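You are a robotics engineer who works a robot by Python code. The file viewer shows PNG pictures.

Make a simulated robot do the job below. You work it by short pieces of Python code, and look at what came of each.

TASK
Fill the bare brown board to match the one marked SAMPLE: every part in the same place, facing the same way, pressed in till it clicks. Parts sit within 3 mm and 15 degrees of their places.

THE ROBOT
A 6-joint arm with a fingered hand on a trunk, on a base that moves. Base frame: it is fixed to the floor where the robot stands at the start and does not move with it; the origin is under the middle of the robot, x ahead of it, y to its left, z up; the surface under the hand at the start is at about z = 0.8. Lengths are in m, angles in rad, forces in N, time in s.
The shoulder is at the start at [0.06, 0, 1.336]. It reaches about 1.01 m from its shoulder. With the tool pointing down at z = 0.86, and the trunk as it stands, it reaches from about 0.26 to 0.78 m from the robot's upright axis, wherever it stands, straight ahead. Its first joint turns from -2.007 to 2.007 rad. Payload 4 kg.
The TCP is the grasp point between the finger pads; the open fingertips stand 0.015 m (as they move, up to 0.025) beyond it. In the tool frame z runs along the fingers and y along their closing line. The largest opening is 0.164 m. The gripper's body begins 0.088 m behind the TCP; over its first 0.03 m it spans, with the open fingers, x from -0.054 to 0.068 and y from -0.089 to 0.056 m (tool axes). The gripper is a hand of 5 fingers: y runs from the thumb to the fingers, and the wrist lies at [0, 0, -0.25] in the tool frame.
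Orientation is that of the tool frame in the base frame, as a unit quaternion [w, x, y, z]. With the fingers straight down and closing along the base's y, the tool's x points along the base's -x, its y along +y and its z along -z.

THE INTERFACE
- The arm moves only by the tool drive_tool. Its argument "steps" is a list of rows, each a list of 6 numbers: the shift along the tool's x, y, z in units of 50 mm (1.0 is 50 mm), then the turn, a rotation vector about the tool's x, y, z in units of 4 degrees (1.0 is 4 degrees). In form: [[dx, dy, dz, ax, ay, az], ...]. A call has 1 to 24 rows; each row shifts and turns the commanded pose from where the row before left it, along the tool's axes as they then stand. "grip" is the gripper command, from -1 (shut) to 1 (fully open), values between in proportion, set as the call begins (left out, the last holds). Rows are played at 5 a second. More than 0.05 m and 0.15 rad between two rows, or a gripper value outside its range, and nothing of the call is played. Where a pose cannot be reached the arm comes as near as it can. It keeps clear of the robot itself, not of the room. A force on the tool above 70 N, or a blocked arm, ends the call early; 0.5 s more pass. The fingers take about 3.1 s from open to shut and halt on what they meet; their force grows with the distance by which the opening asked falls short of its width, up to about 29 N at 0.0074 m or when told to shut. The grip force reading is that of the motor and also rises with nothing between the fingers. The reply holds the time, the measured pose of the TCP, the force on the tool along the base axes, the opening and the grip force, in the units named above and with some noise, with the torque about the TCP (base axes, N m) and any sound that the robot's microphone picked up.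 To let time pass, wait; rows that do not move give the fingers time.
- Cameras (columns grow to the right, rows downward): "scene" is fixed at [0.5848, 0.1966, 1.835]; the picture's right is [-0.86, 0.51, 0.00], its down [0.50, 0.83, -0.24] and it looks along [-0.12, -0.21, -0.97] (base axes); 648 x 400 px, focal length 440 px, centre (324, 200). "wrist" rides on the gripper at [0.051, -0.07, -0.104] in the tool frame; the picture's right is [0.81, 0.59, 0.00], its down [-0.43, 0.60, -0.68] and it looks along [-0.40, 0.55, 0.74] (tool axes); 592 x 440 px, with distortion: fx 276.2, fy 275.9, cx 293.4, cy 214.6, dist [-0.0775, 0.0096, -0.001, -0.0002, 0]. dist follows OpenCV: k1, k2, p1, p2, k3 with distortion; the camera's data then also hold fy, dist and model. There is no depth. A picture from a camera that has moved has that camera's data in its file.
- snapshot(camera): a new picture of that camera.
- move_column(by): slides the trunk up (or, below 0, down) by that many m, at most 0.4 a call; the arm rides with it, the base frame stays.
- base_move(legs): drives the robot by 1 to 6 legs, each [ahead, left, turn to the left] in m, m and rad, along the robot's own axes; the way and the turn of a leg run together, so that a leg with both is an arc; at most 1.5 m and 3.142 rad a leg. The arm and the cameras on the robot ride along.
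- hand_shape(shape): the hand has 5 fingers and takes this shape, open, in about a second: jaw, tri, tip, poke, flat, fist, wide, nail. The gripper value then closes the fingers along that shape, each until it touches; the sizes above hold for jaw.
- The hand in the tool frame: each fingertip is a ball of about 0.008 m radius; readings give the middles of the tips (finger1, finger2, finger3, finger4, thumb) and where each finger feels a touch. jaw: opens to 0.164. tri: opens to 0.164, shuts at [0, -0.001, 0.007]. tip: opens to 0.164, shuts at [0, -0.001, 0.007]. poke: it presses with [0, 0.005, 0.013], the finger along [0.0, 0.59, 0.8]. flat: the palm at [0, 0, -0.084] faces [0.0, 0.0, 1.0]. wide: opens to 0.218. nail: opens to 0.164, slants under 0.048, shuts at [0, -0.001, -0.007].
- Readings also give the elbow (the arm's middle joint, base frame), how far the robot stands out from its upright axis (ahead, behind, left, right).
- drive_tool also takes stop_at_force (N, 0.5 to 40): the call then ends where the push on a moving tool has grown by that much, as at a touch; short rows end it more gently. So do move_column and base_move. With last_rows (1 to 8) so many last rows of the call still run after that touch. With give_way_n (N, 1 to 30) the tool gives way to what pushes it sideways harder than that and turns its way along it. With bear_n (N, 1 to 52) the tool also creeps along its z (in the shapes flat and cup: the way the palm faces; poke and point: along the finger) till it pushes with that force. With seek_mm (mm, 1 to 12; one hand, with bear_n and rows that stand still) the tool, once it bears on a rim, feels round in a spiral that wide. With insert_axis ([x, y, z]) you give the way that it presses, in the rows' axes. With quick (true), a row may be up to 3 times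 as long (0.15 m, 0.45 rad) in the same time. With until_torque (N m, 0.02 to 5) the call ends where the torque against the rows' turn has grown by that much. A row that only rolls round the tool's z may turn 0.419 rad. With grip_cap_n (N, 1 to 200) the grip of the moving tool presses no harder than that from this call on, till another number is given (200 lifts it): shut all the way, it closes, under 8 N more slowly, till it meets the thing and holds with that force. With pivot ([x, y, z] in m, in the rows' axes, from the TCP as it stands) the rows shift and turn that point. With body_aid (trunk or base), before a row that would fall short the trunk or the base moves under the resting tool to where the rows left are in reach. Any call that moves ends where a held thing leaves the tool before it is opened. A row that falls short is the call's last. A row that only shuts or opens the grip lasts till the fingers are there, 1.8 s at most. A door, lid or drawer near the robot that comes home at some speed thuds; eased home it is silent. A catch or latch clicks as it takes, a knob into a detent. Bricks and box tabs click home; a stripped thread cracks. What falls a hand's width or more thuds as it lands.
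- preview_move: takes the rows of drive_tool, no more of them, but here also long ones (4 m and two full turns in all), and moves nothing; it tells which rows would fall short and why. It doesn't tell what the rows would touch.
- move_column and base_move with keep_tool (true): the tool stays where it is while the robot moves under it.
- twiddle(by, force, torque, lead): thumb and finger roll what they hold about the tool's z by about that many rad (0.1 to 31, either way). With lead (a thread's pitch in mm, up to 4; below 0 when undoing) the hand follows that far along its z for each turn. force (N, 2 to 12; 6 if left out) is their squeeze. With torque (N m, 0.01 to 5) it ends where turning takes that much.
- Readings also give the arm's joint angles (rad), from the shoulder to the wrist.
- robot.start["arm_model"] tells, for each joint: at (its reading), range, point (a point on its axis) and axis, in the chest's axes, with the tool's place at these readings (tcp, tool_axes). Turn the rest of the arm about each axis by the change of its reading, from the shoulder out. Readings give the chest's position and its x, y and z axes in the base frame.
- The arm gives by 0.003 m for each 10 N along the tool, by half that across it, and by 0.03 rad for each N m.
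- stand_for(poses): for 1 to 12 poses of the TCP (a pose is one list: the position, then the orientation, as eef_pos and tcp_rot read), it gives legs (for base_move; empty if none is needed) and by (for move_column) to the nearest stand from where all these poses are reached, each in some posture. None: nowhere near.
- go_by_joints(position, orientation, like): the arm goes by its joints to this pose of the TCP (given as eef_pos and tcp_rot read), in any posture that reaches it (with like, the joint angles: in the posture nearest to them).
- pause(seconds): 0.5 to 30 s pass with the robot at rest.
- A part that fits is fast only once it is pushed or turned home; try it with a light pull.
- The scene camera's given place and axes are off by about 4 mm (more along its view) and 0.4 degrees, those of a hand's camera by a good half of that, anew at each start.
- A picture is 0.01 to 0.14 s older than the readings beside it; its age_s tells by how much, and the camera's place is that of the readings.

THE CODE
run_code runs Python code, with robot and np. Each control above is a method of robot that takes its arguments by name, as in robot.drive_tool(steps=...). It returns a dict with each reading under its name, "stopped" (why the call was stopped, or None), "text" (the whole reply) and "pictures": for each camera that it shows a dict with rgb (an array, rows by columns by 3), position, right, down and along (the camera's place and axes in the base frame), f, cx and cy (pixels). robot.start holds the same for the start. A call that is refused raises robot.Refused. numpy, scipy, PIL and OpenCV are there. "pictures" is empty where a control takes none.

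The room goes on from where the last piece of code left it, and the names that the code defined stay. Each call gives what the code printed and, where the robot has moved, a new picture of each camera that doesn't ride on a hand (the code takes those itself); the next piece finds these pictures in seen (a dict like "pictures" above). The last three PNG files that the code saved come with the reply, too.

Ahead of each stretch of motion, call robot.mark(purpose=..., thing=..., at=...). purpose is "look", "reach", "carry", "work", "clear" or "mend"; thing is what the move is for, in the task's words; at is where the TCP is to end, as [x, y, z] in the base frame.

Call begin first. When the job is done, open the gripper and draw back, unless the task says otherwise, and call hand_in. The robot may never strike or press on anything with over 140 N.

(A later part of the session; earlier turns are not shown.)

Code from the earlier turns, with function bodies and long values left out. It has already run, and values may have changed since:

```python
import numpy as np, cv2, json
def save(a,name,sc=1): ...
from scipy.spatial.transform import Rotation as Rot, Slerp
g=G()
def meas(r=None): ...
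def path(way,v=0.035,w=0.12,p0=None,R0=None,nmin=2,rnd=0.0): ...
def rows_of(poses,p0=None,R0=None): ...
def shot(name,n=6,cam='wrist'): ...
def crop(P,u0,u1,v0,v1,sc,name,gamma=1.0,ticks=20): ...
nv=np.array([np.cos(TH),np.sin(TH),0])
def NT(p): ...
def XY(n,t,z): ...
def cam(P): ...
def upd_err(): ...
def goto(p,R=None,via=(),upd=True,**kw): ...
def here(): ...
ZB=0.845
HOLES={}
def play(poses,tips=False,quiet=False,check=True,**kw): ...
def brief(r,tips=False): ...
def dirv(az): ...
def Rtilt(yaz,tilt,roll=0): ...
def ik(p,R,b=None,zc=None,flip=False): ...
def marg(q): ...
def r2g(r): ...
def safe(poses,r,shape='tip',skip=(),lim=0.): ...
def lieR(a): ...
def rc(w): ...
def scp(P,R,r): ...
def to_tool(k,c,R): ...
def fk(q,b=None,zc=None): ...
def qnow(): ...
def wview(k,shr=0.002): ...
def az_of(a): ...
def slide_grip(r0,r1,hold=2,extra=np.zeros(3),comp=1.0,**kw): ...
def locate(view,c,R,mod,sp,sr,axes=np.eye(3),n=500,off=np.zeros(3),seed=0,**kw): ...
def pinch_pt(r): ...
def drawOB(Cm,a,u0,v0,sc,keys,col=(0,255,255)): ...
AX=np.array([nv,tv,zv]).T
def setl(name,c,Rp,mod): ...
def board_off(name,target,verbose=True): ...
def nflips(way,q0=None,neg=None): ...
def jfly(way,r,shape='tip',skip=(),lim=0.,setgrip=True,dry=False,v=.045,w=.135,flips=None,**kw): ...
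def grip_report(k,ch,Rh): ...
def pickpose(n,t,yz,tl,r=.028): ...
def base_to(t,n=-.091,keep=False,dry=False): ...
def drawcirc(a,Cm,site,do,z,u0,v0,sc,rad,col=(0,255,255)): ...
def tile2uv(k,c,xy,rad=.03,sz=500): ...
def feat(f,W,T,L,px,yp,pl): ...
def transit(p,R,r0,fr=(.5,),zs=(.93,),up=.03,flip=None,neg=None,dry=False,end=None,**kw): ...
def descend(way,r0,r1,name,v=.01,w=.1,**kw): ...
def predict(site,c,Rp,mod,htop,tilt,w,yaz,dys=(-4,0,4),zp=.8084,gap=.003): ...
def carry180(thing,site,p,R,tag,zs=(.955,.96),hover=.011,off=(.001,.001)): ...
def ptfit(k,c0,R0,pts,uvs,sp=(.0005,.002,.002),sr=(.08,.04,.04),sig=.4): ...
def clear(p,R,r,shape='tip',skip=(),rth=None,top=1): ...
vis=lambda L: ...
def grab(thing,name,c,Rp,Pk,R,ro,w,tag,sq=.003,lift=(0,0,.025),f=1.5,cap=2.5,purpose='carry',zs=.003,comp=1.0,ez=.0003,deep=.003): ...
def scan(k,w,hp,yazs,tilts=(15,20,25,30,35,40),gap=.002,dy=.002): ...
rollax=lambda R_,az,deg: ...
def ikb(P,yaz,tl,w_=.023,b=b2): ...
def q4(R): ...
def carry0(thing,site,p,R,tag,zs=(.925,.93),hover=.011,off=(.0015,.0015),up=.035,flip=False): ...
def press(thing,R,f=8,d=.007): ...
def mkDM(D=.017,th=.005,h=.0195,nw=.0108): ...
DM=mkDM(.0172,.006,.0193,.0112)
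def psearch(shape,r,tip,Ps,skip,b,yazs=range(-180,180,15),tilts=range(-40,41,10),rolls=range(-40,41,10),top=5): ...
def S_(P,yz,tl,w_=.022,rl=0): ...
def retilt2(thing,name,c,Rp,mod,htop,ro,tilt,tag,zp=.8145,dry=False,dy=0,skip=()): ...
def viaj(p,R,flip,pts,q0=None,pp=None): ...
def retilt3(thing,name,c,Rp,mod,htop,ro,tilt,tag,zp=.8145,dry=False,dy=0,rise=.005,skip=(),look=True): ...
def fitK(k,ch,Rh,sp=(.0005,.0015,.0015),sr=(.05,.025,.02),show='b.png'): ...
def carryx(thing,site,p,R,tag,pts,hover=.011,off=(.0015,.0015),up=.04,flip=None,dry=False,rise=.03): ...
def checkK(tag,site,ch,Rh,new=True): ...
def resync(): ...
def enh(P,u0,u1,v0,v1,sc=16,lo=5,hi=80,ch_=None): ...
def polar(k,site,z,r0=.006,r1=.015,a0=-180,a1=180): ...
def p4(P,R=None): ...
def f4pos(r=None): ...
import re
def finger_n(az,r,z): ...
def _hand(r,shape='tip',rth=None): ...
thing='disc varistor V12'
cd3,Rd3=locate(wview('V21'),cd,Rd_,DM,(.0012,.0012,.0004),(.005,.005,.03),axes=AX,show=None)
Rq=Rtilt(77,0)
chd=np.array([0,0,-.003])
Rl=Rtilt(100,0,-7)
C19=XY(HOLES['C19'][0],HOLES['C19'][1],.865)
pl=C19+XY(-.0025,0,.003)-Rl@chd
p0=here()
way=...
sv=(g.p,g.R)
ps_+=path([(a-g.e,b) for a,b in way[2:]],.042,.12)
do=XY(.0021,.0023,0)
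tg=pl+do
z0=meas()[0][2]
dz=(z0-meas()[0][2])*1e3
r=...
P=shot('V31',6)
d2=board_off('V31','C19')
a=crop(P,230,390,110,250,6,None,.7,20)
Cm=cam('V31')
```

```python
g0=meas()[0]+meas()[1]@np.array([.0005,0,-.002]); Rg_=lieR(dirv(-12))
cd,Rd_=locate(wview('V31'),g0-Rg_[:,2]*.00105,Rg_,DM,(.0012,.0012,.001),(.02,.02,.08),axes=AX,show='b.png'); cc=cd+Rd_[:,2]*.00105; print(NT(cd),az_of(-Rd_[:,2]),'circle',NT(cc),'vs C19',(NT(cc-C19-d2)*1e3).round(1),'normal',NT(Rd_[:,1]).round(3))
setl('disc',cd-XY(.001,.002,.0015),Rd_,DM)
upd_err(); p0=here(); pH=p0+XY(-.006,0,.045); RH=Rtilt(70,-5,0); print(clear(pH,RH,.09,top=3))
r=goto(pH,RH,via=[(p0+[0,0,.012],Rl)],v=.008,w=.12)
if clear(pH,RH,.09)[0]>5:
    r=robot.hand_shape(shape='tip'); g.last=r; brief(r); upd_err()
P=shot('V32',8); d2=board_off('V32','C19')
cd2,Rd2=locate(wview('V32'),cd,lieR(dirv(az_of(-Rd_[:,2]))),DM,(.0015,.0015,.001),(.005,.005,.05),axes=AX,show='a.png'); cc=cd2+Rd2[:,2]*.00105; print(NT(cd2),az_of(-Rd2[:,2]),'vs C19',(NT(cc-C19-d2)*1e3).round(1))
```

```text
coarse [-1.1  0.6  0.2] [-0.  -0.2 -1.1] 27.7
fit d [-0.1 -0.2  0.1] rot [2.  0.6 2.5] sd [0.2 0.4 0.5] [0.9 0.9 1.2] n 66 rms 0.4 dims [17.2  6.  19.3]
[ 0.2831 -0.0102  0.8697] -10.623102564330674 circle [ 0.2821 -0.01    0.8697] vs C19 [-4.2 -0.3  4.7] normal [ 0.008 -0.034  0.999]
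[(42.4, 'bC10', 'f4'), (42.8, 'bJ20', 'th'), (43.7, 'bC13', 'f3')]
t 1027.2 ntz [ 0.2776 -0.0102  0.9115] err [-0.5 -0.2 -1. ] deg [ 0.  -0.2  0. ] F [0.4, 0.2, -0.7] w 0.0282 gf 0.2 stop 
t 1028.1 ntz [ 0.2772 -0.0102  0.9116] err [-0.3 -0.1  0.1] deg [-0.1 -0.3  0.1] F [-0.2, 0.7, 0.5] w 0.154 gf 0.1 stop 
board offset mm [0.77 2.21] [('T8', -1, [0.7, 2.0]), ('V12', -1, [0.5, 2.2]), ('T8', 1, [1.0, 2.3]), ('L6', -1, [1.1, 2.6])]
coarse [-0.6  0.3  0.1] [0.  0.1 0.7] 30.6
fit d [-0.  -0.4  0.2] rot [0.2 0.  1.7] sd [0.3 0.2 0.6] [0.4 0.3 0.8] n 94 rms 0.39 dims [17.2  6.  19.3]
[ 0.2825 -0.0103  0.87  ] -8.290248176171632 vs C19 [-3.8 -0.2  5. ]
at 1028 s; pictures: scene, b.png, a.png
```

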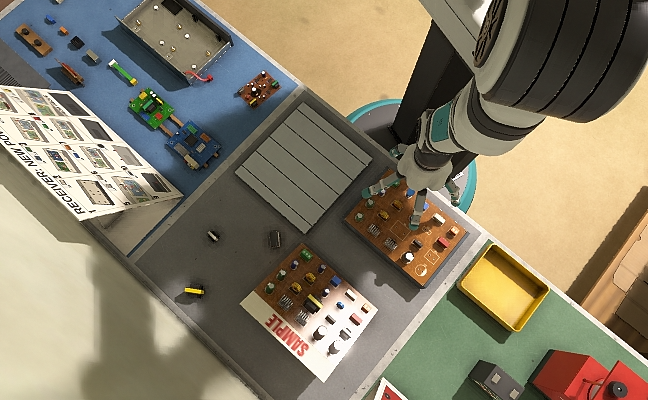

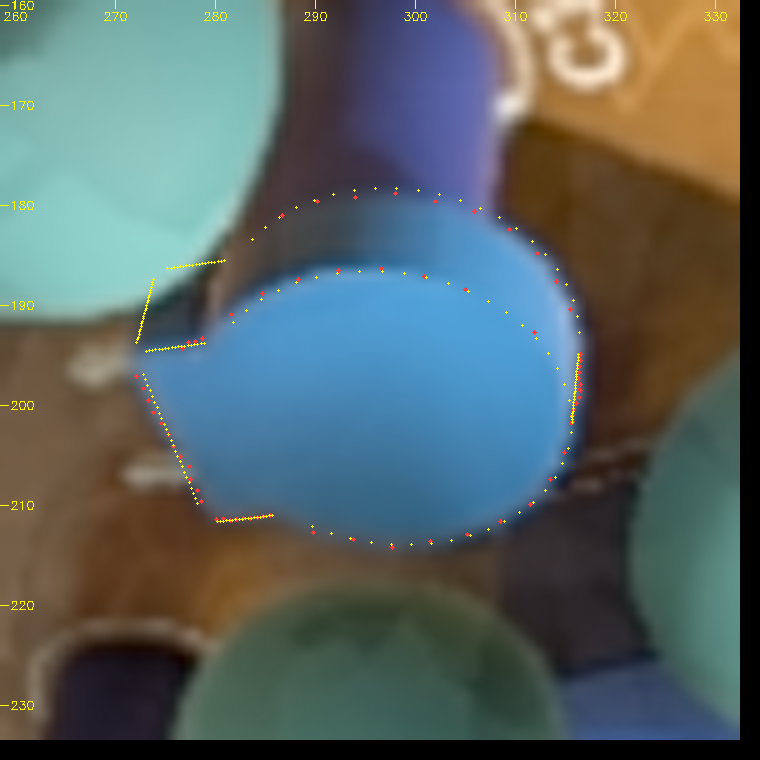

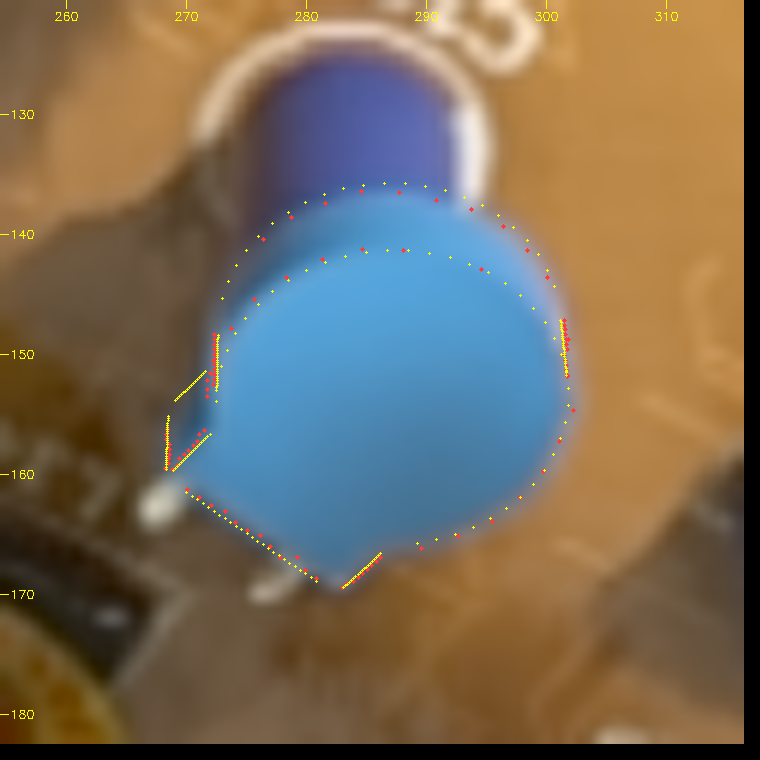

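```python
cd=XY(.2827,-.0103,.8695); Rd_=lieR(dirv(-9.5)); cc=cd+Rd_[:,2]*.00105; w=.0172; ro=rc(w+.008); setl('disc',cd,Rd_,DM)
for tl in(-44,-48):
    Rg=Rtilt(-9.5,tl); Pk=cc+Rd_[:,2]*.0015; print(tl,[clear(scp(Pk-XY(.001,.002,.0012),Rg,r_),Rg,r_,top=3,skip=('ldisc',)) for r_ in(rc(w)-.003,ro)],[(round(marg(ik(scp(Pk,Rg,ro),Rg,flip=f)),2),ik(scp(Pk,Rg,ro),Rg,flip=f).round(2)) for f in(False,True)])
print(qnow().round(2))
ph=scp(Pk+[0,0,.008],Rg,ro); P0=pinch_pt(ro); f2_=nflips([(ph,Rg)])[0]
way,fl=viaj(ph,Rg,f2_,[(s,P0+(Pk+[0,0,.022]-P0)*min(1,s*1.3)+XY(0,0,.004)*np.sin(np.pi*s)) for s in(.15,.3,.5,.7)]+[(.88,Pk+[0,0,.016])],pp=np.array([0,.809*ro,.007]))
way+=[(ph,Rg)]; fl+=[f2_]
g.r0=.089
try: ps_=jfly(way,ro,flips=fl,dry=True,w=.11,lim=1); print(g.Qr.round(2)[::3])
finally: g.r0=None
```

```text
-44 [[(-0.5, 'bC19', 'f2'), (5.2, 'holder', 'th'), (9.1, 'bK18', 'f2')], [(4.2, 'bK18', 'f2'), (4.8, 'bC19', 'f2'), (5.2, 'bJ20', 'f3')]] [(np.float64(0.2), array([-1.76,  1.54,  0.  ,  2.21,  1.06, -0.92,  0.8 ])), (np.float64(0.2), array([-1.76,  1.54,  0.  ,  2.21, -2.08,  0.92, -2.34]))]
-48 [[(-0.5, 'bC19', 'f2'), (2.9, 'holder', 'th'), (9.1, 'bK18', 'f2')], [(4.2, 'bK18', 'f2'), (4.8, 'bC19', 'f2'), (5.2, 'bJ20', 'f3')]] [(np.float64(0.13), array([-1.83,  1.58,  0.  ,  2.16,  1.17, -0.93,  0.78])), (np.float64(0.13), array([-1.83,  1.58,  0.  ,  2.16, -1.97,  0.93, -2.36]))]
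[-0.77  1.07  0.    2.42 -0.15 -0.41 -0.63]
clearance 3.0 ('ldisc', 'f3') 16 / 17
would fall short: row 5, 6, 7, 8, 9, 10, 11, 12, 13, 14, 15 (row 5: the arm would meet the robot's body; short by 0.003 m and 0.087 rad; another posture of the arm reaches the last pose; with body_aid 17
[[-0.78  1.07  0.    2.42 -0.12 -0.42 -0.59]
 [-0.89  1.09  0.    2.45  0.09 -0.5  -0.37]
 [-1.08  1.14  0.    2.45  0.34 -0.6  -0.1 ]
 [-1.32  1.24  0.    2.42  0.62 -0.72  0.2 ]
 [-1.58  1.39  0.    2.33  0.91 -0.83  0.5 ]
 [-1.8   1.54  0.    2.2   1.14 -0.92  0.75]]
at 1028 s; pictures: scene
```

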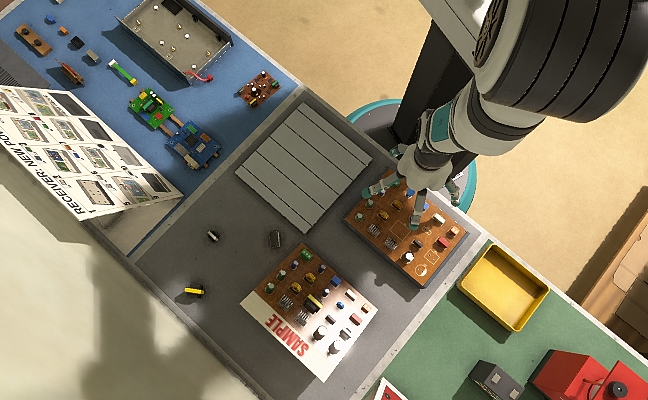

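```python
print(robot.preview_move(steps=rows_of(ps_))['text'][:900])
def okpose(p,R):
    ps=path([(p,R)],.045,.14); t=robot.preview_move(steps=rows_of(ps))['text']; 
    if 'every row is in reach' in t: return 'ok'
    m=re.search(r'row ([0-9, ]+)',t); rows=[int(x) for x in m.group(1).replace(' ','').strip(',').split(',')]; return 'X' if len(ps) in rows else 'e'
for dn,dt,dz in((0,0,.02),(.03,0,.03),(0,.04,.03),(.03,.04,.03),(.06,.06,.04)):
    print((dn,dt,dz))
    for yz in(70,50,30,10,-10):
        print('  ',yz,[okpose(scp(Pk+XY(dn,dt,dz),Rtilt(yz,tl),ro),Rtilt(yz,tl)) for tl in(-5,-15,-25,-35,-44,-48)])
```

```text
would fall short: row 5, 6, 7, 8, 9, 10, 11, 12, 13, 14, 15 (row 5: the arm would meet the robot's body; short by 0.003 m and 0.087 rad; another posture of the arm reaches the last pose; with body_aid the robot looks for a place from which the rows are in reach)
fingertips at the last pose, as now bent (base frame): [[0.198, 0.18, 0.841], [0.292, 0.133, 0.911], [0.307, 0.029, 0.91], [0.235, -0.037, 0.839], [0.192, 0.064, 0.79]]
(0, 0, 0.02)
   70 ['ok', 'ok', 'ok', 'ok', 'ok', 'ok']
   50 ['ok', 'ok', 'ok', 'ok', 'ok', 'ok']
   30 ['ok', 'ok', 'ok', 'ok', 'e', 'e']
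   10 ['ok', 'e', 'e', 'e', 'e', 'e']
   -10 ['e', 'e', 'e', 'e', 'e', 'e']
(0.03, 0, 0.03)
   70 ['ok', 'ok', 'ok', 'ok', 'ok', 'ok']
   50 ['ok', 'ok', 'ok', 'ok', 'ok', 'ok']
   30 ['ok', 'ok', 'ok', 'ok', 'e', 'e']
   10 ['ok', 'e', 'e', 'e', 'e', 'e']
   -10 ['ok', 'e', 'e', 'e', 'e', 'e']
(0, 0.04, 0.03)
   70 ['ok', 'ok', 'ok', 'ok', 'ok', 'ok']
   50 ['ok', 'ok', 'ok', 'ok', 'ok', 'X']
   30 ['e', 'e', 'e', 'e', 'e', 'e']
   10 ['e', 'e', 'e', 'e', 'e', 'e']
   -10 ['e', 'e', 'e', 'e', 'e', 'e']
(0.03, 0.04, 0.03)
   70 ['ok', 'ok', 'ok', 'ok', 'ok', 'ok']
   50 ['ok', 'ok', 'ok', 'ok', 'ok', 'ok']
   30 ['ok', 'ok', 'e', 'e', 'e', 'e']
   10 ['ok', 'e', 'e', 'e', 'e', 'e']
   -10 ['ok', 'e', 'e', 'e', 'e', 'e']
(0.06, 0.06, 0.04)
   70 ['ok', 'ok', 'ok', 'ok', 'ok', 'ok']
   50 ['ok', 'ok', 'ok', 'ok', 'ok', 'ok']
   30 ['ok', 'ok', 'X', 'X', 'X', 'e']
   10 ['ok', 'e', 'e', 'e', 'e', 'e']
   -10 ['ok', 'e', 'e', 'e', 'e', 'e']
at 1028 s; pictures: scene
```

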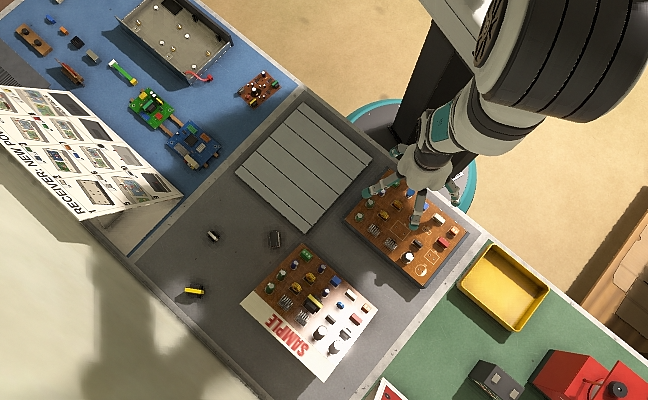

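```python
def okq(q):
    p_,R_=fk(q)[:2]; ps=path([(p_,R_)],.045,.14)
    if len(ps)>24: return '?'
    t=robot.preview_move(steps=rows_of(ps))['text']
    if 'every row is in reach' in t: return '.'
    m=re.search(r'row ([0-9, ]+)',t); rows=[int(x) for x in m.group(1).replace(' ','').strip(',').split(',')]; return 'X' if len(ps) in rows else 'e'
q0=qnow()
print('q7:  ',' '.join('%4.1f'%x for x in np.arange(-1,1.21,.2)))
for q6 in(-.3,-.45,-.6,-.75,-.9):
    print('%5.2f'%q6,'    '.join(okq(np.array([-.77,1.0,0,2.2,0.2,q6,q7])) for q7 in np.arange(-1,1.21,.2)))
print('q4 at fixed wrist')
for q4 in(2.2,2.3,2.4,2.45,2.5):
    print(q4,'    '.join(okq(np.array([q1,1.15,0,q4,0,-.4,-.6])) for q1 in(-.7,-.9,-1.1,-1.3,-1.5,-1.7)))
```

```text
q7:   -1.0 -0.8 -0.6 -0.4 -0.2 -0.0  0.2  0.4  0.6  0.8  1.0  1.2
-0.30 .    .    .    .    .    .    .    .    .    .    .    .
-0.45 .    .    .    .    .    .    .    .    .    .    .    .
-0.60 .    .    .    .    .    .    .    .    .    .    .    .
-0.75 .    .    .    .    .    .    .    .    .    .    .    .
-0.90 .    .    .    .    .    .    .    .    .    .    .    .
q4 at fixed wrist
2.2 .    .    .    X    X    X
2.3 .    .    X    X    X    X
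2.4 .    .    X    X    X    X
2.45 .    X    X    X    X    X
2.5 .    X    X    X    X    X
at 1028 s; pictures: scene
```

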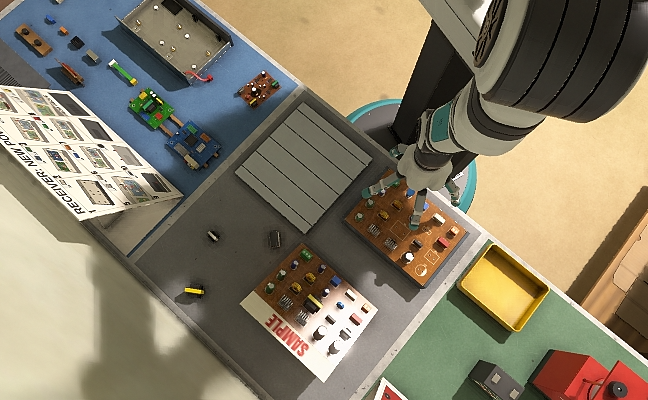

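```python
def ok1(p,R):
    d=g.R.T@(p-g.p)/.05; rv=np.degrees(Rot.from_matrix(g.R.T@R).as_rotvec())/4
    t=robot.preview_move(steps=[np.r_[d,rv].tolist()])['text']; return '.' if 'every row is in reach' in t else ('B' if 'body' in t.split('(')[1].split(';')[0] else 'X')
for dn,dt,dz in((0,0,0),(0,0,.03),(0,0,.06),(.03,0,.05),(.06,0,.05),(.09,0,.05),(.03,.05,.05)):
    print((dn,dt,dz),' | '.join(''.join(ok1(scp(Pk+XY(dn,dt,dz),Rtilt(yz,tl),ro),Rtilt(yz,tl)) for tl in(-5,-15,-25,-35,-40,-44,-48)) for yz in(50,30,10,-10,-25)))
```

```text
(0, 0, 0) ....... | ....XXX | .BBBBBB | BBBBBBB | BBBBBBB
(0, 0, 0.03) ....... | .BB.XXX | BBBBBBB | BBBBBBB | BBBBBBB
(0, 0, 0.06) ....... | .BBBBXX | BBBBBBB | BBBBBBB | BBBBBBB
(0.03, 0, 0.05) ....... | ....XXX | .BBBBBB | .BBBBBB | .BBBBBB
(0.06, 0, 0.05) ....... | .....XX | ..BBBBB | .BBBBBB | .BBBBBB
(0.09, 0, 0.05) ....... | ......X | ....BBB | ..BBBBB | ..BBBBB
(0.03, 0.05, 0.05) ....... | .BBBBBB | BBBBBBB | BBBBBBB | BBBBBBB
at 1028 s; pictures: scene
```

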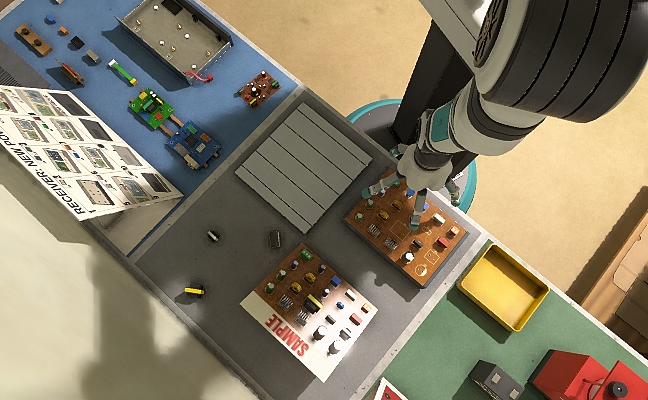

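```python
def pose7(p,R):
    q=Rot.from_matrix(R).as_quat(); return list(map(float,p))+[float(q[3]),float(q[0]),float(q[1]),float(q[2])]
Rg=Rtilt(-9.5,-47); pg=scp(Pk,Rg,.025); Ri=Rtilt(0,43); pi_=scp(XY(HOLES['V12'][0],HOLES['V12'][1],ZB+.012),Ri,.024)
print(nv,g.last['robot x, y, heading'],g.last['chest position'],g.last['trunk travel left (down, up)'] if 'trunk travel left (down, up)' in g.last else '')
for L in([pose7(pg,Rg)],[pose7(pg,Rg),pose7(pg+[0,0,.06],Rg),pose7(pi_,Ri)],[pose7(pg,Rg)]+[pose7(scp(Pk+[0,0,.04],Rtilt(yz,tl),.03),Rtilt(yz,tl)) for yz,tl in((50,-15),(30,-25),(10,-35),(-10,-45),(-10,-25),(-5,0))]+[pose7(pi_,Ri)]):
    o=robot.stand_for(poses=L); print({k:v for k,v in o.items() if k in('legs','by','text')} if o else o)
P=shot('S1028',6,'scene'); save(crop(P,320,520,0,260,4,None,.7,20),'a.png')
```

```text
[0.9521 0.3057 0.    ] [0.0425, -0.1054, -0.003] [0.0419, -0.1054, 1.4177] [-0.946, 0.044]
{'text': 'legs: []\nby: 0.0', 'legs': [], 'by': 0.0}
{'text': 'legs: [[0.0, -0.075, 0.0]]\nby: 0.0', 'legs': [[0.0, -0.075, 0.0]], 'by': 0.0}
{'text': 'legs: [[-0.075, 0.225, 0.0]]\nby: 0.0', 'legs': [[-0.075, 0.225, 0.0]], 'by': 0.0}
at 1028 s; pictures: scene, a.png
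```

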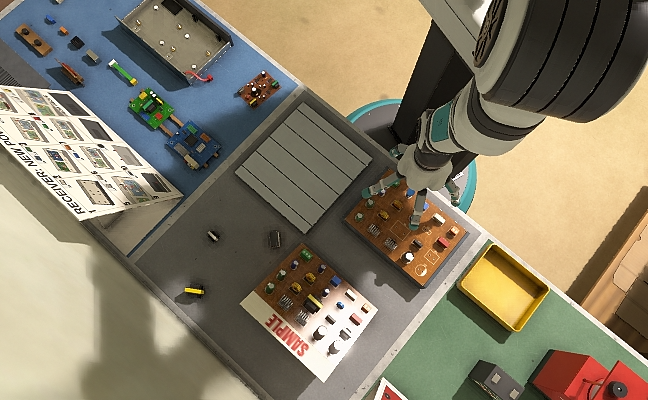

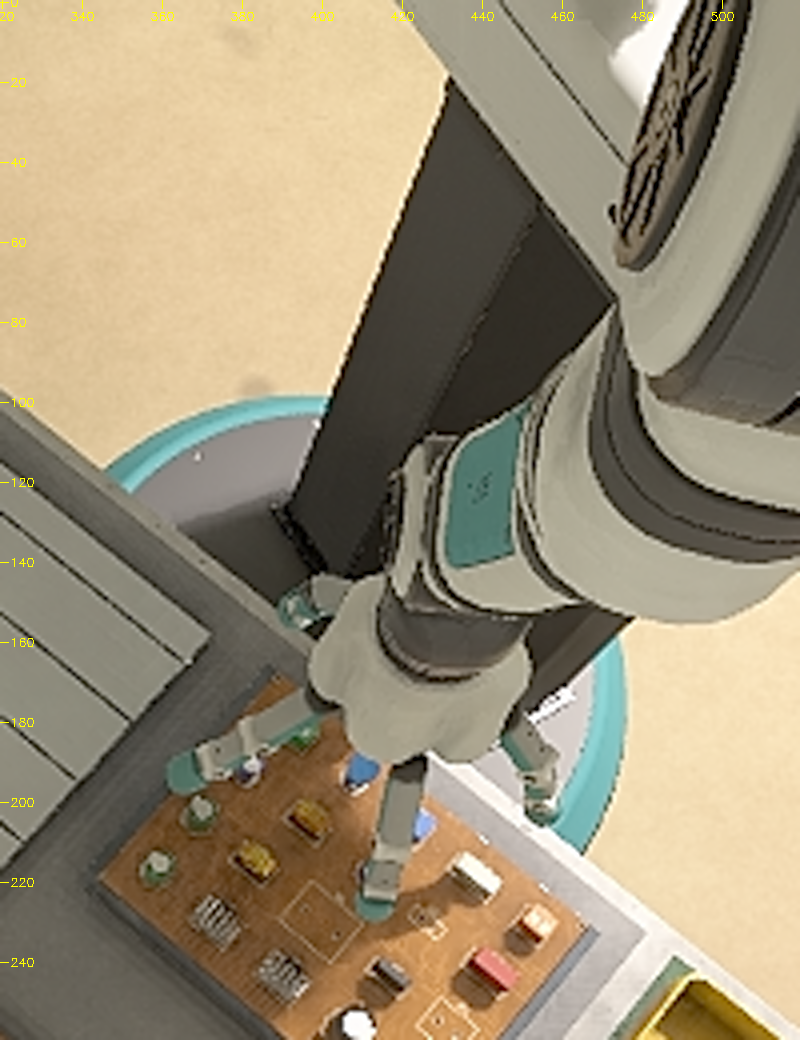

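```python
def pv(poses):
    t=robot.preview_move(steps=rows_of(poses))['text']
    return 'ok' if 'every row is in reach' in t else re.search(r'row ([0-9, ]+)',t).group(1).strip()+('B' if 'body' in t.split('(')[1].split(';')[0] else 'X')
def seq(D):
    S=[(scp(Pk+XY(dn,0,dz),Rtilt(yz,tl),.03),Rtilt(yz,tl)) for yz,tl,dn,dz in((70,-5,0,.04),(50,-14,0,.04),(30,-24,0,.035),(10,-35,0,.028),(-5,-44,0,.02),(-9.5,-47,0,.008),(-9.5,-47,0,0),(-9.5,-47,0,.03),(-8,-35,.01,.05),(-5,-15,.03,.055),(-2,10,.04,.05))]+[(pi_+[0,0,.04],Ri),(pi_,Ri)]
    return [(p-D,R) for p,R in S]
for dn in(.02,0,-.03,-.06,-.10):
    print(dn,[(dt,pv(seq(XY(dn,dt,0)))) for dt in(0,-.05,-.075,-.1,-.125,-.15)])
for dn in(0,-.03,-.06,-.10,-.14): print(dn,[(dt,pv(seq(XY(dn,dt,0)))) for dt in(.1,.2,.25,.3)])
```

```text
0.02 [(0, '3, 4, 5, 6, 7, 8, 9, 10, 11, 12, 13B'), (-0.05, '2, 3, 4, 5, 6, 7, 8, 9, 10, 11, 12, 13B'), (-0.075, '1, 2, 3, 4, 5, 6, 7, 8, 9, 10, 11, 12, 13B'), (-0.1, '1, 2, 3, 4, 5, 6, 7, 8, 9, 10, 11, 12, 13B'), (-0.125, '1, 2, 3, 4, 5, 6, 7, 8, 9, 10, 11, 12, 13B'), (-0.15, '1, 2, 3, 4, 5, 6, 7, 8, 9, 10, 11, 12, 13B')]
0 [(0, '3, 4, 5, 6, 7, 8, 9, 10, 11, 12, 13B'), (-0.05, '2, 3, 4, 5, 6, 7, 8, 9, 10, 11, 12, 13B'), (-0.075, '2, 3, 4, 5, 6, 7, 8, 9, 10, 11, 12, 13B'), (-0.1, '2, 3, 4, 5, 6, 7, 8, 9, 10, 11, 12, 13B'), (-0.125, '2, 3, 4, 5, 6, 7, 8, 9, 10, 11, 12, 13B'), (-0.15, 'ok')]
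-0.03 [(0, '4, 5, 6, 7, 8, 9, 10, 11, 12, 13B'), (-0.05, '3, 4, 5, 6, 7, 8, 9, 10, 11, 12, 13B'), (-0.075, '3, 4, 5, 6, 7, 8, 9, 10, 11, 12, 13B'), (-0.1, '3, 4, 5, 6, 7, 8, 9, 10, 11, 12, 13B'), (-0.125, '3, 4, 5, 6, 7, 8, 9, 10B'), (-0.15, '11, 12, 13X')]
-0.06 [(0, '4, 5, 6, 7, 8, 9, 10, 11, 12, 13B'), (-0.05, '4, 5, 6, 7, 8, 9, 10, 11, 12, 13B'), (-0.075, '3, 4, 5, 6, 7, 8, 9, 10, 11B'), (-0.1, '3, 4, 5, 6, 7, 8, 9, 10, 11, 12, 13B'), (-0.125, '3, 4, 5, 6, 11, 12, 13B'), (-0.15, '11, 12, 13X')]
-0.1 [(0, '5, 6, 7, 8, 9B'), (-0.05, '4, 5, 6, 7, 8, 9, 10, 11, 12, 13B'), (-0.075, '4, 5, 6, 7, 8, 9, 10, 11, 12, 13B'), (-0.1, '11, 12, 13X'), (-0.125, '11, 12, 13X'), (-0.15, '11, 12, 13X')]
0 [(0.1, '4, 5, 6, 7, 8, 9, 10, 12, 13X'), (0.2, '9, 12, 13X'), (0.25, '11, 12, 13X'), (0.3, '11, 12, 13X')]
-0.03 [(0.1, '5, 6, 7, 8, 9, 12, 13X'), (0.2, '6, 7, 8, 9, 11, 12, 13X'), (0.25, '11, 12, 13X'), (0.3, '11, 12, 13X')]
-0.06 [(0.1, '5, 6, 7, 8X'), (0.2, '6, 7, 8, 9, 11, 12, 13X'), (0.25, '11, 12, 13X'), (0.3, '11, 12, 13X')]
-0.1 [(0.1, 'ok'), (0.2, '6, 7, 8X'), (0.25, 'ok'), (0.3, '11X')]
-0.14 [(0.1, 'ok'), (0.2, 'ok'), (0.25, 'ok'), (0.3, '11, 12, 13X')]
at 1028 s; pictures: scene
```

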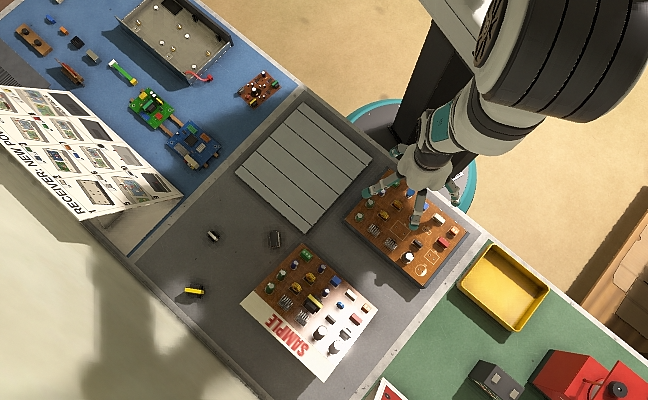

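```python
Rb_=Rtilt(-133,32); pb_=scp(XY(.5678,-.1808,.811),Rb_,.03)
def seqb(D,ts):
    S=[(XY(.45,-.15,.95),Rtilt(0,0)),(XY(.25,ts+.03,.9),Rtilt(0,20)),(scp(XY(.215,ts,.811),Rtilt(0,32),.03),Rtilt(0,32))]+[(scp(XY(.212,ts,.82),Rtilt(0,tl),.036),Rtilt(0,tl)) for tl in(15,0,-15,-30,-45,-63)]+[(scp(XY(.21,ts,.89),Rtilt(0,-55),.036),Rtilt(0,-55))]
    return [(p-D,R) for p,R in S]
for dn in(-.08,-.10,-.12,-.14,-.17):
    for dt in(-.05,0,.03,.06,.1):
        D=XY(dn,dt,0); b_=np.array(g.last['robot x, y, heading'])+np.r_[D[:2],0]
        print(dn,dt,pv(seq(D)),'| stage',pv(seqb(D,-.353)),'| pick',round(max(marg(ik(pb_,Rb_,b=b_,flip=f)) for f in(False,True)),2),'| q pinch',ik(pg,Rg,b=b_).round(2))
```

```text
-0.08 -0.05 4, 5, 6, 7, 8, 9, 10B | stage 1, 2, 3, 4, 5, 6, 7, 8, 9, 10X | pick 0.96 | q pinch [-1.44  1.47  0.    2.09  0.99 -1.    0.48]
-0.08 0 5, 6, 7, 8, 9, 10B | stage 1, 2, 3, 4, 5, 6, 7, 8, 9, 10X | pick 0.93 | q pinch [-1.32  1.52  0.    2.16  0.85 -1.11  0.55]
-0.08 0.03 5, 6, 7, 8, 9, 11, 12, 13B | stage 1, 2, 3, 4, 5, 6, 7, 8, 9, 10X | pick 0.9 | q pinch [-1.22  1.55  0.    2.19  0.76 -1.2   0.56]
-0.08 0.06 6, 7, 8, 9B | stage 1, 2, 3, 4, 5, 6, 7, 8, 9, 10X | pick 0.88 | q pinch [-1.09  1.59  0.    2.21  0.66 -1.29  0.54]
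-0.08 0.1 5, 6, 7, 8X | stage 1, 2, 3, 4, 5, 6, 7, 8, 9, 10X | pick 0.84 | q pinch [-0.83  1.63  0.    2.24  0.48 -1.44  0.43]
-0.1 -0.05 4, 5, 6, 7, 8, 9, 10, 11, 12, 13B | stage 1, 2, 3, 4, 5, 6, 7, 8, 9, 10X | pick 0.95 | q pinch [-1.36  1.46  0.    2.08  0.94 -1.01  0.44]
-0.1 0 5, 6, 7, 8, 9B | stage 1, 2, 3, 4, 5, 6, 7, 8, 9, 10X | pick 0.9 | q pinch [-1.24  1.5   0.    2.14  0.8  -1.12  0.49]
-0.1 0.03 5, 6, 7, 8, 9B | stage 1, 2, 3, 4, 5, 6, 7, 8, 9, 10X | pick 0.87 | q pinch [-1.13  1.53  0.    2.17  0.71 -1.2   0.5 ]
-0.1 0.06 8B | stage 1, 2, 3, 4, 5, 6, 7, 8, 9, 10X | pick 0.82 | q pinch [-0.99  1.56  0.    2.2   0.61 -1.29  0.47]
-0.1 0.1 ok | stage 1, 2, 3, 4, 5, 6X | pick 0.75 | q pinch [-0.75  1.6   0.    2.22  0.43 -1.42  0.37]
-0.12 -0.05 11, 12, 13X | stage 1, 2, 3, 4, 5, 6, 7, 8, 9, 10X | pick 0.86 | q pinch [-1.29  1.45  0.    2.06  0.9  -1.01  0.4 ]
-0.12 0 9, 10, 11, 12, 13B | stage 1, 2, 3, 4, 5, 6, 7, 8, 9, 10X | pick 0.81 | q pinch [-1.16  1.49  0.    2.12  0.76 -1.12  0.44]
-0.12 0.03 ok | stage 1, 2, 3, 4, 5, 6, 7, 8, 9, 10X | pick 0.78 | q pinch [-1.05  1.52  0.    2.15  0.66 -1.2   0.44]
-0.12 0.06 ok | stage 1, 2, 3, 4, 5, 6, 7, 8, 9, 10X | pick 0.73 | q pinch [-0.92  1.54  0.    2.18  0.56 -1.28  0.41]
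-0.12 0.1 ok | stage 1, 2, 3, 4, 5, 6, 7, 8, 9, 10X | pick 0.65 | q pinch [-0.69  1.57  0.    2.2   0.4  -1.38  0.31]
-0.14 -0.05 11, 12, 13X | stage 1, 2, 3, 4, 5, 6, 7, 8, 9, 10X | pick 0.77 | q pinch [-1.23  1.44  0.    2.04  0.86 -1.01  0.35]
-0.14 0 11, 12, 13X | stage 1, 2, 3, 4, 5, 6, 7, 8, 9, 10X | pick 0.72 | q pinch [-1.09  1.48  0.    2.1   0.72 -1.12  0.39]
-0.14 0.03 11, 12, 13X | stage 1, 2, 3, 4, 5, 6, 7, 8, 9, 10X | pick 0.68 | q pinch [-0.98  1.5   0.    2.13  0.63 -1.19  0.38]
-0.14 0.06 ok | stage 1, 2, 3, 4, 5, 6, 7, 8, 9, 10X | pick 0.62 | q pinch [-0.86  1.52  0.    2.16  0.52 -1.26  0.35]
-0.14 0.1 ok | stage 1, 2, 3, 4, 5, 6, 7, 8X | pick 0.53 | q pinch [-0.65  1.54  0.    2.18  0.37 -1.35  0.27]
-0.17 -0.05 11, 12, 13X | stage 1, 2, 3, 4, 5, 6, 7, 8, 9, 10X | pick 0.6 | q pinch [-1.14  1.43  0.    2.    0.82 -1.    0.29]
-0.17 0 11, 12, 13X | stage 1, 2, 3, 4, 5, 6, 7, 8, 9, 10X | pick 0.54 | q pinch [-1.    1.46  0.    2.06  0.67 -1.1   0.32]
-0.17 0.03 11, 12, 13X | stage 1, 2, 3, 4, 5, 6, 7, 8, 9, 10X | pick 0.49 | q pinch [-0.9   1.47  0.    2.09  0.58 -1.16  0.31]
-0.17 0.06 11, 12, 13X | stage 1, 2, 3, 4, 5, 6, 7, 8, 9, 10X | pick 0.43 | q pinch [-0.78  1.49  0.    2.12  0.48 -1.22  0.29]
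-0.17 0.1 11, 12, 13X | stage 1, 2, 3, 4, 5, 6, 7, 8X | pick 0.31 | q pinch [-0.6   1.5   0.    2.14  0.34 -1.29  0.22]
at 1028 s; pictures: scene
```

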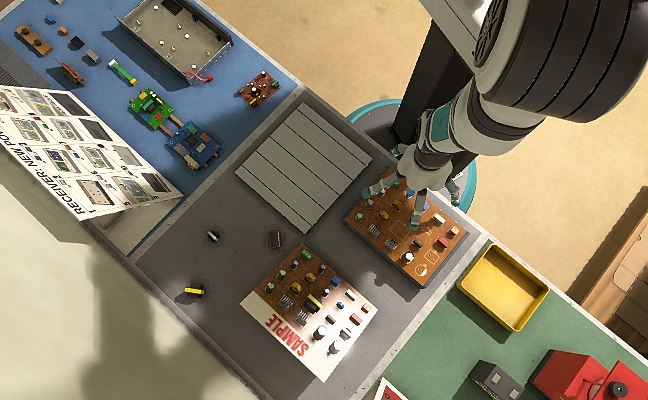

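```python
robot.mark(purpose='reach',thing=thing,at=list(pg))
r=base_to(-.053,-.117); resync()
print(qnow().round(2),NT(here()))
ph=scp(Pk+[0,0,.009],Rg,ro); P0=pinch_pt(ro); f2_=nflips([(ph,Rg)])[0]; print(ik(ph,Rg,flip=f2_).round(2))
way,fl=viaj(ph,Rg,f2_,[(s,P0+(Pk+XY(-.012,0,.022)-P0)*min(1,s*1.15)) for s in(.2,.4,.6,.8)]+[(.92,Pk+XY(-.003,0,.016))],pp=np.array([0,.809*ro,.007]))
way+=[(ph,Rg)]; fl+=[f2_]
g.r0=.089
try: ps_=jfly(way,ro,flips=fl,dry=True,w=.1,lim=1); print(g.Qr.round(2)[::3])
finally: g.r0=None
```

```text
t 1029.7 ntz [0.1555 0.0468 0.911 ] err [0. 0. 0.] deg [0. 0. 0.] F [0.7, -0.3, -0.2] w 0.1624 gf 0.2 stop 
base [-0.1183 -0.0543  0.    ] -0.002
[-0.75  1.07  0.    2.41 -0.15 -0.4  -0.64] [0.1555 0.0468 0.911 ]
[-0.92  1.53  0.    2.18  0.56 -1.28  0.41]
clearance 3.4 ('ldisc', 'f3') 17 / 18
every row is in reach
fingertips at the last pose, as now bent (base frame): [[0.194, 0.182, 0.844], [0.289, 0.135, 0.912], [0.305, 0.031, 0.911], [0.231, -0.035, 0.841], [0.187, 0.066, 0.793]] 18
[[-0.75  1.08  0.    2.41 -0.14 -0.42 -0.62]
 [-0.73  1.11  0.    2.43 -0.03 -0.55 -0.47]
 [-0.74  1.16  0.    2.43  0.09 -0.7  -0.29]
 [-0.78  1.23  0.    2.4   0.22 -0.86 -0.09]
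 [-0.82  1.33  0.    2.35  0.36 -1.03  0.11]
 [-0.88  1.46  0.    2.24  0.5  -1.2   0.32]]
at 1030 s; pictures: scene
```

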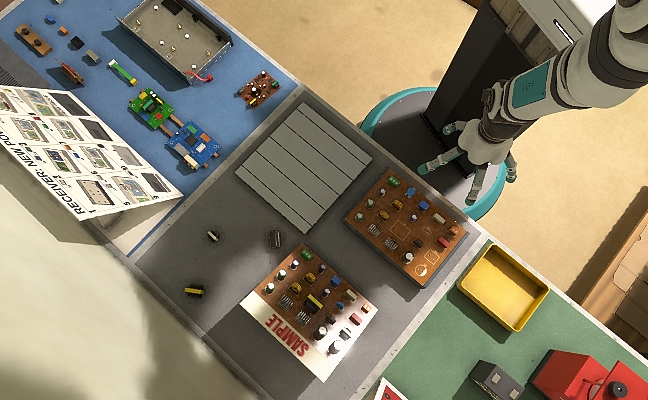

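```python
ph=scp(Pk+XY(-.002,0,.015),Rg,ro)
way,fl=viaj(ph,Rg,f2_,[(s,P0+(Pk+XY(-.012,0,.026)-P0)*min(1,s*1.15)) for s in(.2,.4,.6,.8)],pp=np.array([0,.809*ro,.007])); way+=[(ph,Rg)]; fl+=[f2_]
g.r0=.089
try: r=jfly(way,ro,flips=fl,w=.11,lim=3)
finally: g.r0=None
P=shot('V33',8)
try: d2=board_off('V33','C19')
except Exception as e: print('no holes',e); d2=np.zeros(3)
cd2,Rd2=locate(wview('V33'),cd,Rd_,DM,(.002,.002,.0015),(.005,.005,.03),axes=AX,show='b.png'); print(NT(cd2),az_of(-Rd2[:,2]))
a=crop(P,230,420,110,270,5,None,.7,20); Cm=cam('V33'); drawcirc(a,Cm,'C19',np.zeros(3),.02,230,110,5,.00625); drawcirc(a,Cm,'C19',np.zeros(3),0,230,110,5,.0078); drawOB(Cm,a,230,110,5,['holder']); save(a,'a.png')
```

```text
clearance 6.7 ('ldisc', 'f2') 16 / 17
t 1033.5 ntz [ 0.2526 -0.0033  0.8693] err [-2.2  2.   0.8] deg [-0.   0.  -0.1] F [0.3, 0.1, 0.4] w 0.0542 gf 0.1 stop 
no holes axis 2 is out of bounds for array of dimension 2
coarse [0.7 0.1 0.2] [-0.1 -0.   0.5] 28.0
fit d [-1.7  1.5 -0. ] rot [-0.1  0.1  0.3] sd [1.2 0.6 0.2] [0.3 0.3 1.7] n 54 rms 0.59 dims [17.2  6.  19.3]
[ 0.2817 -0.0087  0.8697] -8.696800477399737
at 1034 s; pictures: scene, b.png, a.png
```

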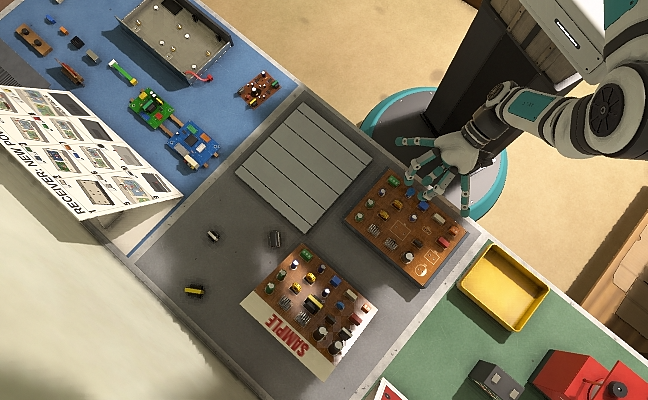

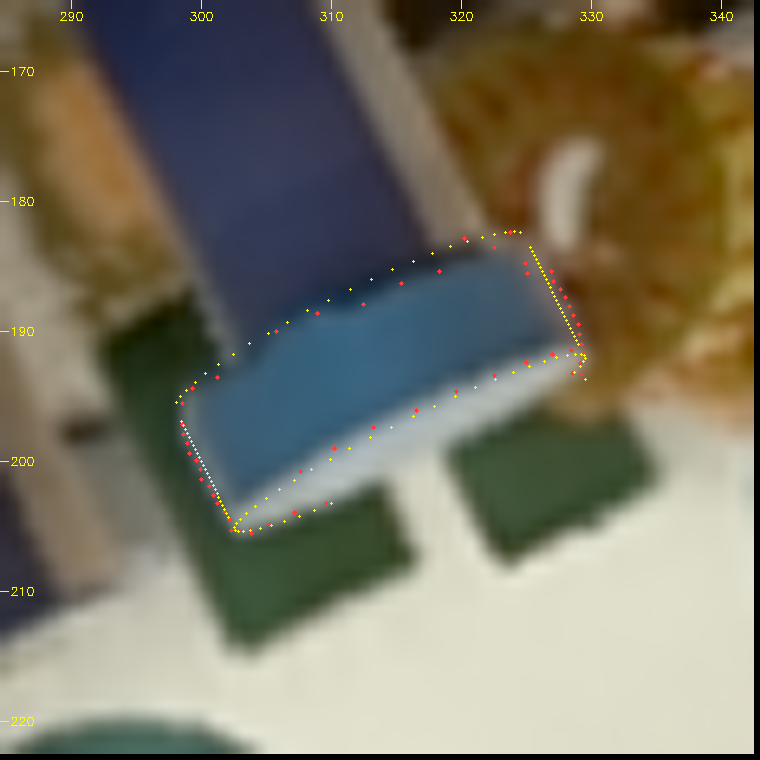

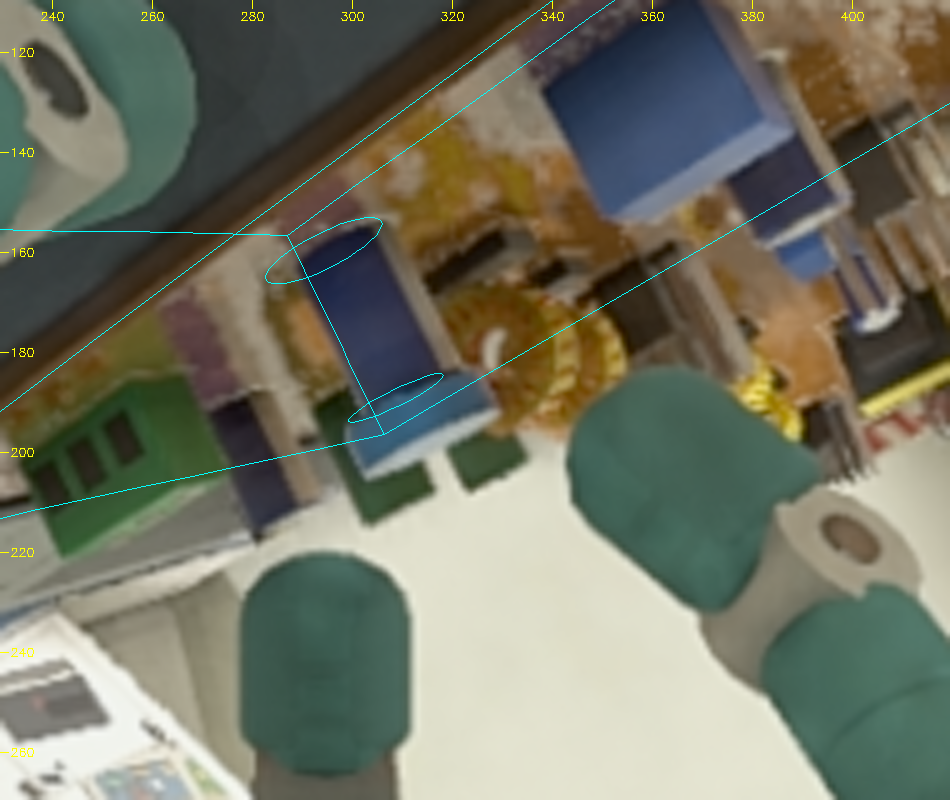

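```python
cd=XY(.2822,-.009,.8697); Rd_=lieR(dirv(-9)); cc=cd+Rd_[:,2]*.00105; Pk=cc+Rd_[:,2]*.0015+[0,0,.0003]
r=goto(scp(Pk,Rg,ro),Rg,via=[(scp(Pk+[0,0,.005],Rg,ro),Rg)],v=.003,stop_at_force=2,hold=1)
P=shot('V34',8)
cd2,Rd2=locate(wview('V34'),cd,Rd_,DM,(.001,.001,.001),(.005,.005,.02),axes=AX,show='b.png'); print(NT(cd2),az_of(-Rd2[:,2]))
c_,R_=to_tool('V34',cd2,Rd2); grip_report('V34',c_,R_)
a=crop(P,230,420,110,270,5,None,.7,20); Cm=cam('V34'); drawcirc(a,Cm,'C19',np.zeros(3),.02,230,110,5,.00625); drawcirc(a,Cm,'C19',np.zeros(3),0,230,110,5,.0078); save(a,'a.png')
```

```text
t 1035.3 ntz [ 0.255  -0.0051  0.8532] err [-0.4 -0.7 -0.8] deg [0.  0.1 0. ] F [-0.3, -0.2, 0.8] w 0.0542 gf 0.1 stop 
coarse [-0.7 -0.5 -0.8] [-0.1 -0.1 -0.4] 25.0
fit d [ 0.7 -0.3 -0.2] rot [-0.1  0.   0. ] sd [0.9 0.5 0.1] [0.3 0.3 1.1] n 46 rms 0.61 dims [17.2  6.  19.3]
[ 0.2822 -0.0098  0.8688] -9.359480047987807
balls in part frame (mm) [[-21.8, 0.9, 4.3], [20.4, 1.0, 3.8]]
at 1035 s; pictures: scene, b.png, a.png
```

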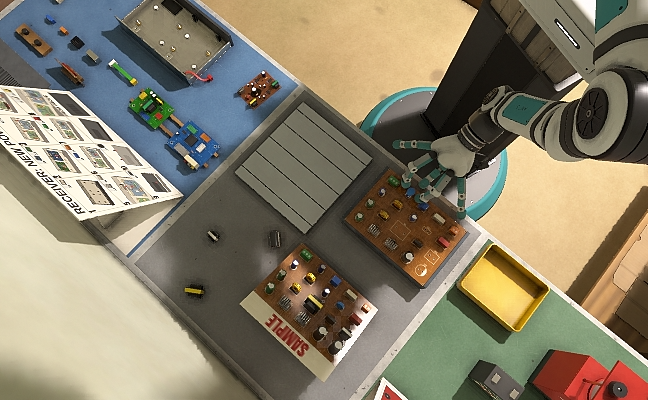

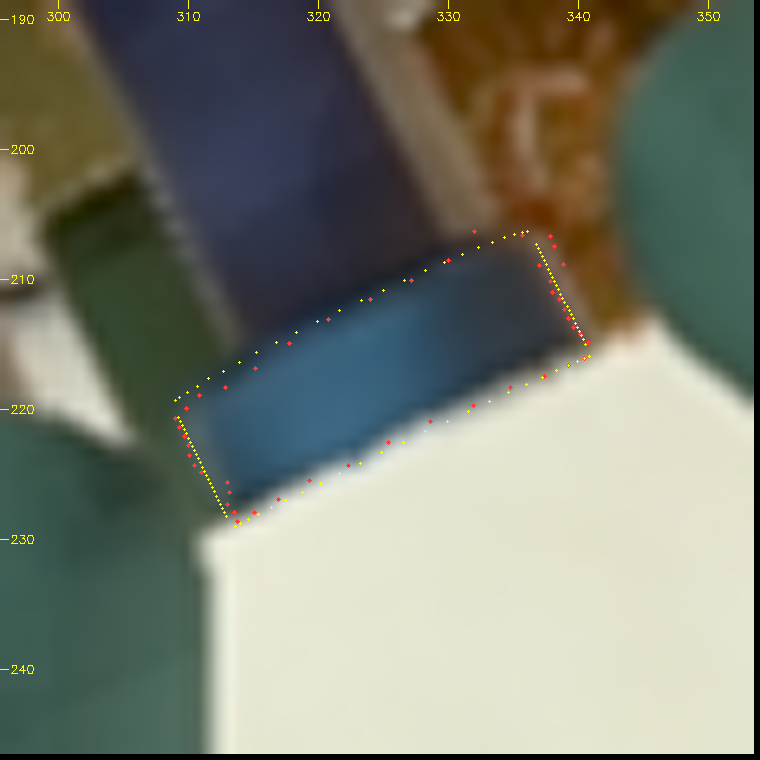

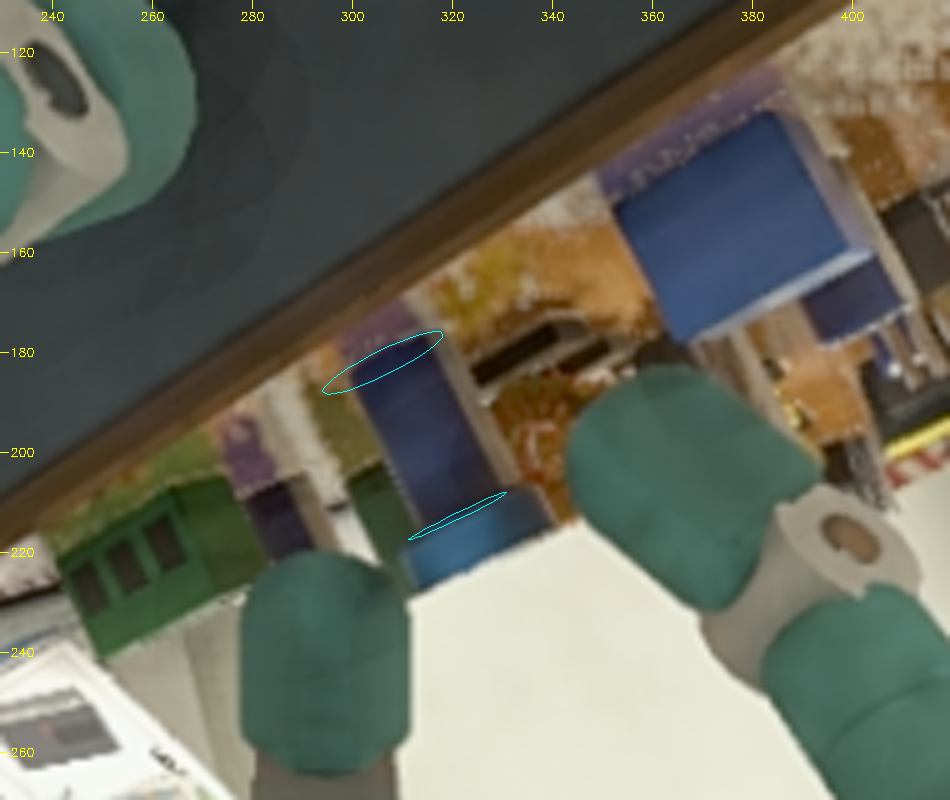

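```python
r1=rc(w)+.0015; corr=-Rd2[:,2]*.0014+Rd2[:,0]*.0007-[0,0,.0005]
r=slide_grip(ro,r1,hold=2,extra=corr,grip_cap_n=2.5); upd_err()
P=shot('V35',8)
cd3,Rd3=locate(wview('V35'),cd2,Rd2,DM,(.0006,.0006,.0008),(.005,.005,.01),axes=AX,show='b.png'); print(NT(cd3),az_of(-Rd3[:,2]))
c_,R_=to_tool('V35',cd3,Rd3); grip_report('V35',c_,R_)
```

```text
t 1036.4 ntz [ 0.2585 -0.006   0.8564] err [-0.7  0.3  0.6] deg [0.  0.1 0. ] F [-0.5, -0.4, 0.7] w 0.0444 gf 0.1 stop 
    mean force: [-0.06, -0.1, 0.24]
Traceback (most recent call last):
  File "code515", line 4, in <module>
    cd3,Rd3=locate(wview('V35'),cd2,Rd2,DM,(.0006,.0006,.0008),(.005,.005,.01),axes=AX,show='b.png'); print(NT(cd3),az_of(-Rd3[:,2]))
                   ~~~~~^^^^^^^
  File "code58", line 3, in wview
    n_=nomcam(g.pics[k]); Hs=tips_model(g.pics[k]); Hs[:,3]-=shr; Hs[:,:3]=n_['pt']+Hs[:,:3]@n_['Rt'].T; return (cam(k),Hs)
                                                                                                                 ~~~^^^
  File "code14", line 9, in cam
    return corr(nomcam(P),g.cw) if 'dist' in P else corr(P,g.cs)
           ~~~~^^^^^^^^^^^^^^^^
TypeError: 'numpy.ndarray' object is not callable
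at 1036 s; pictures: scene
```

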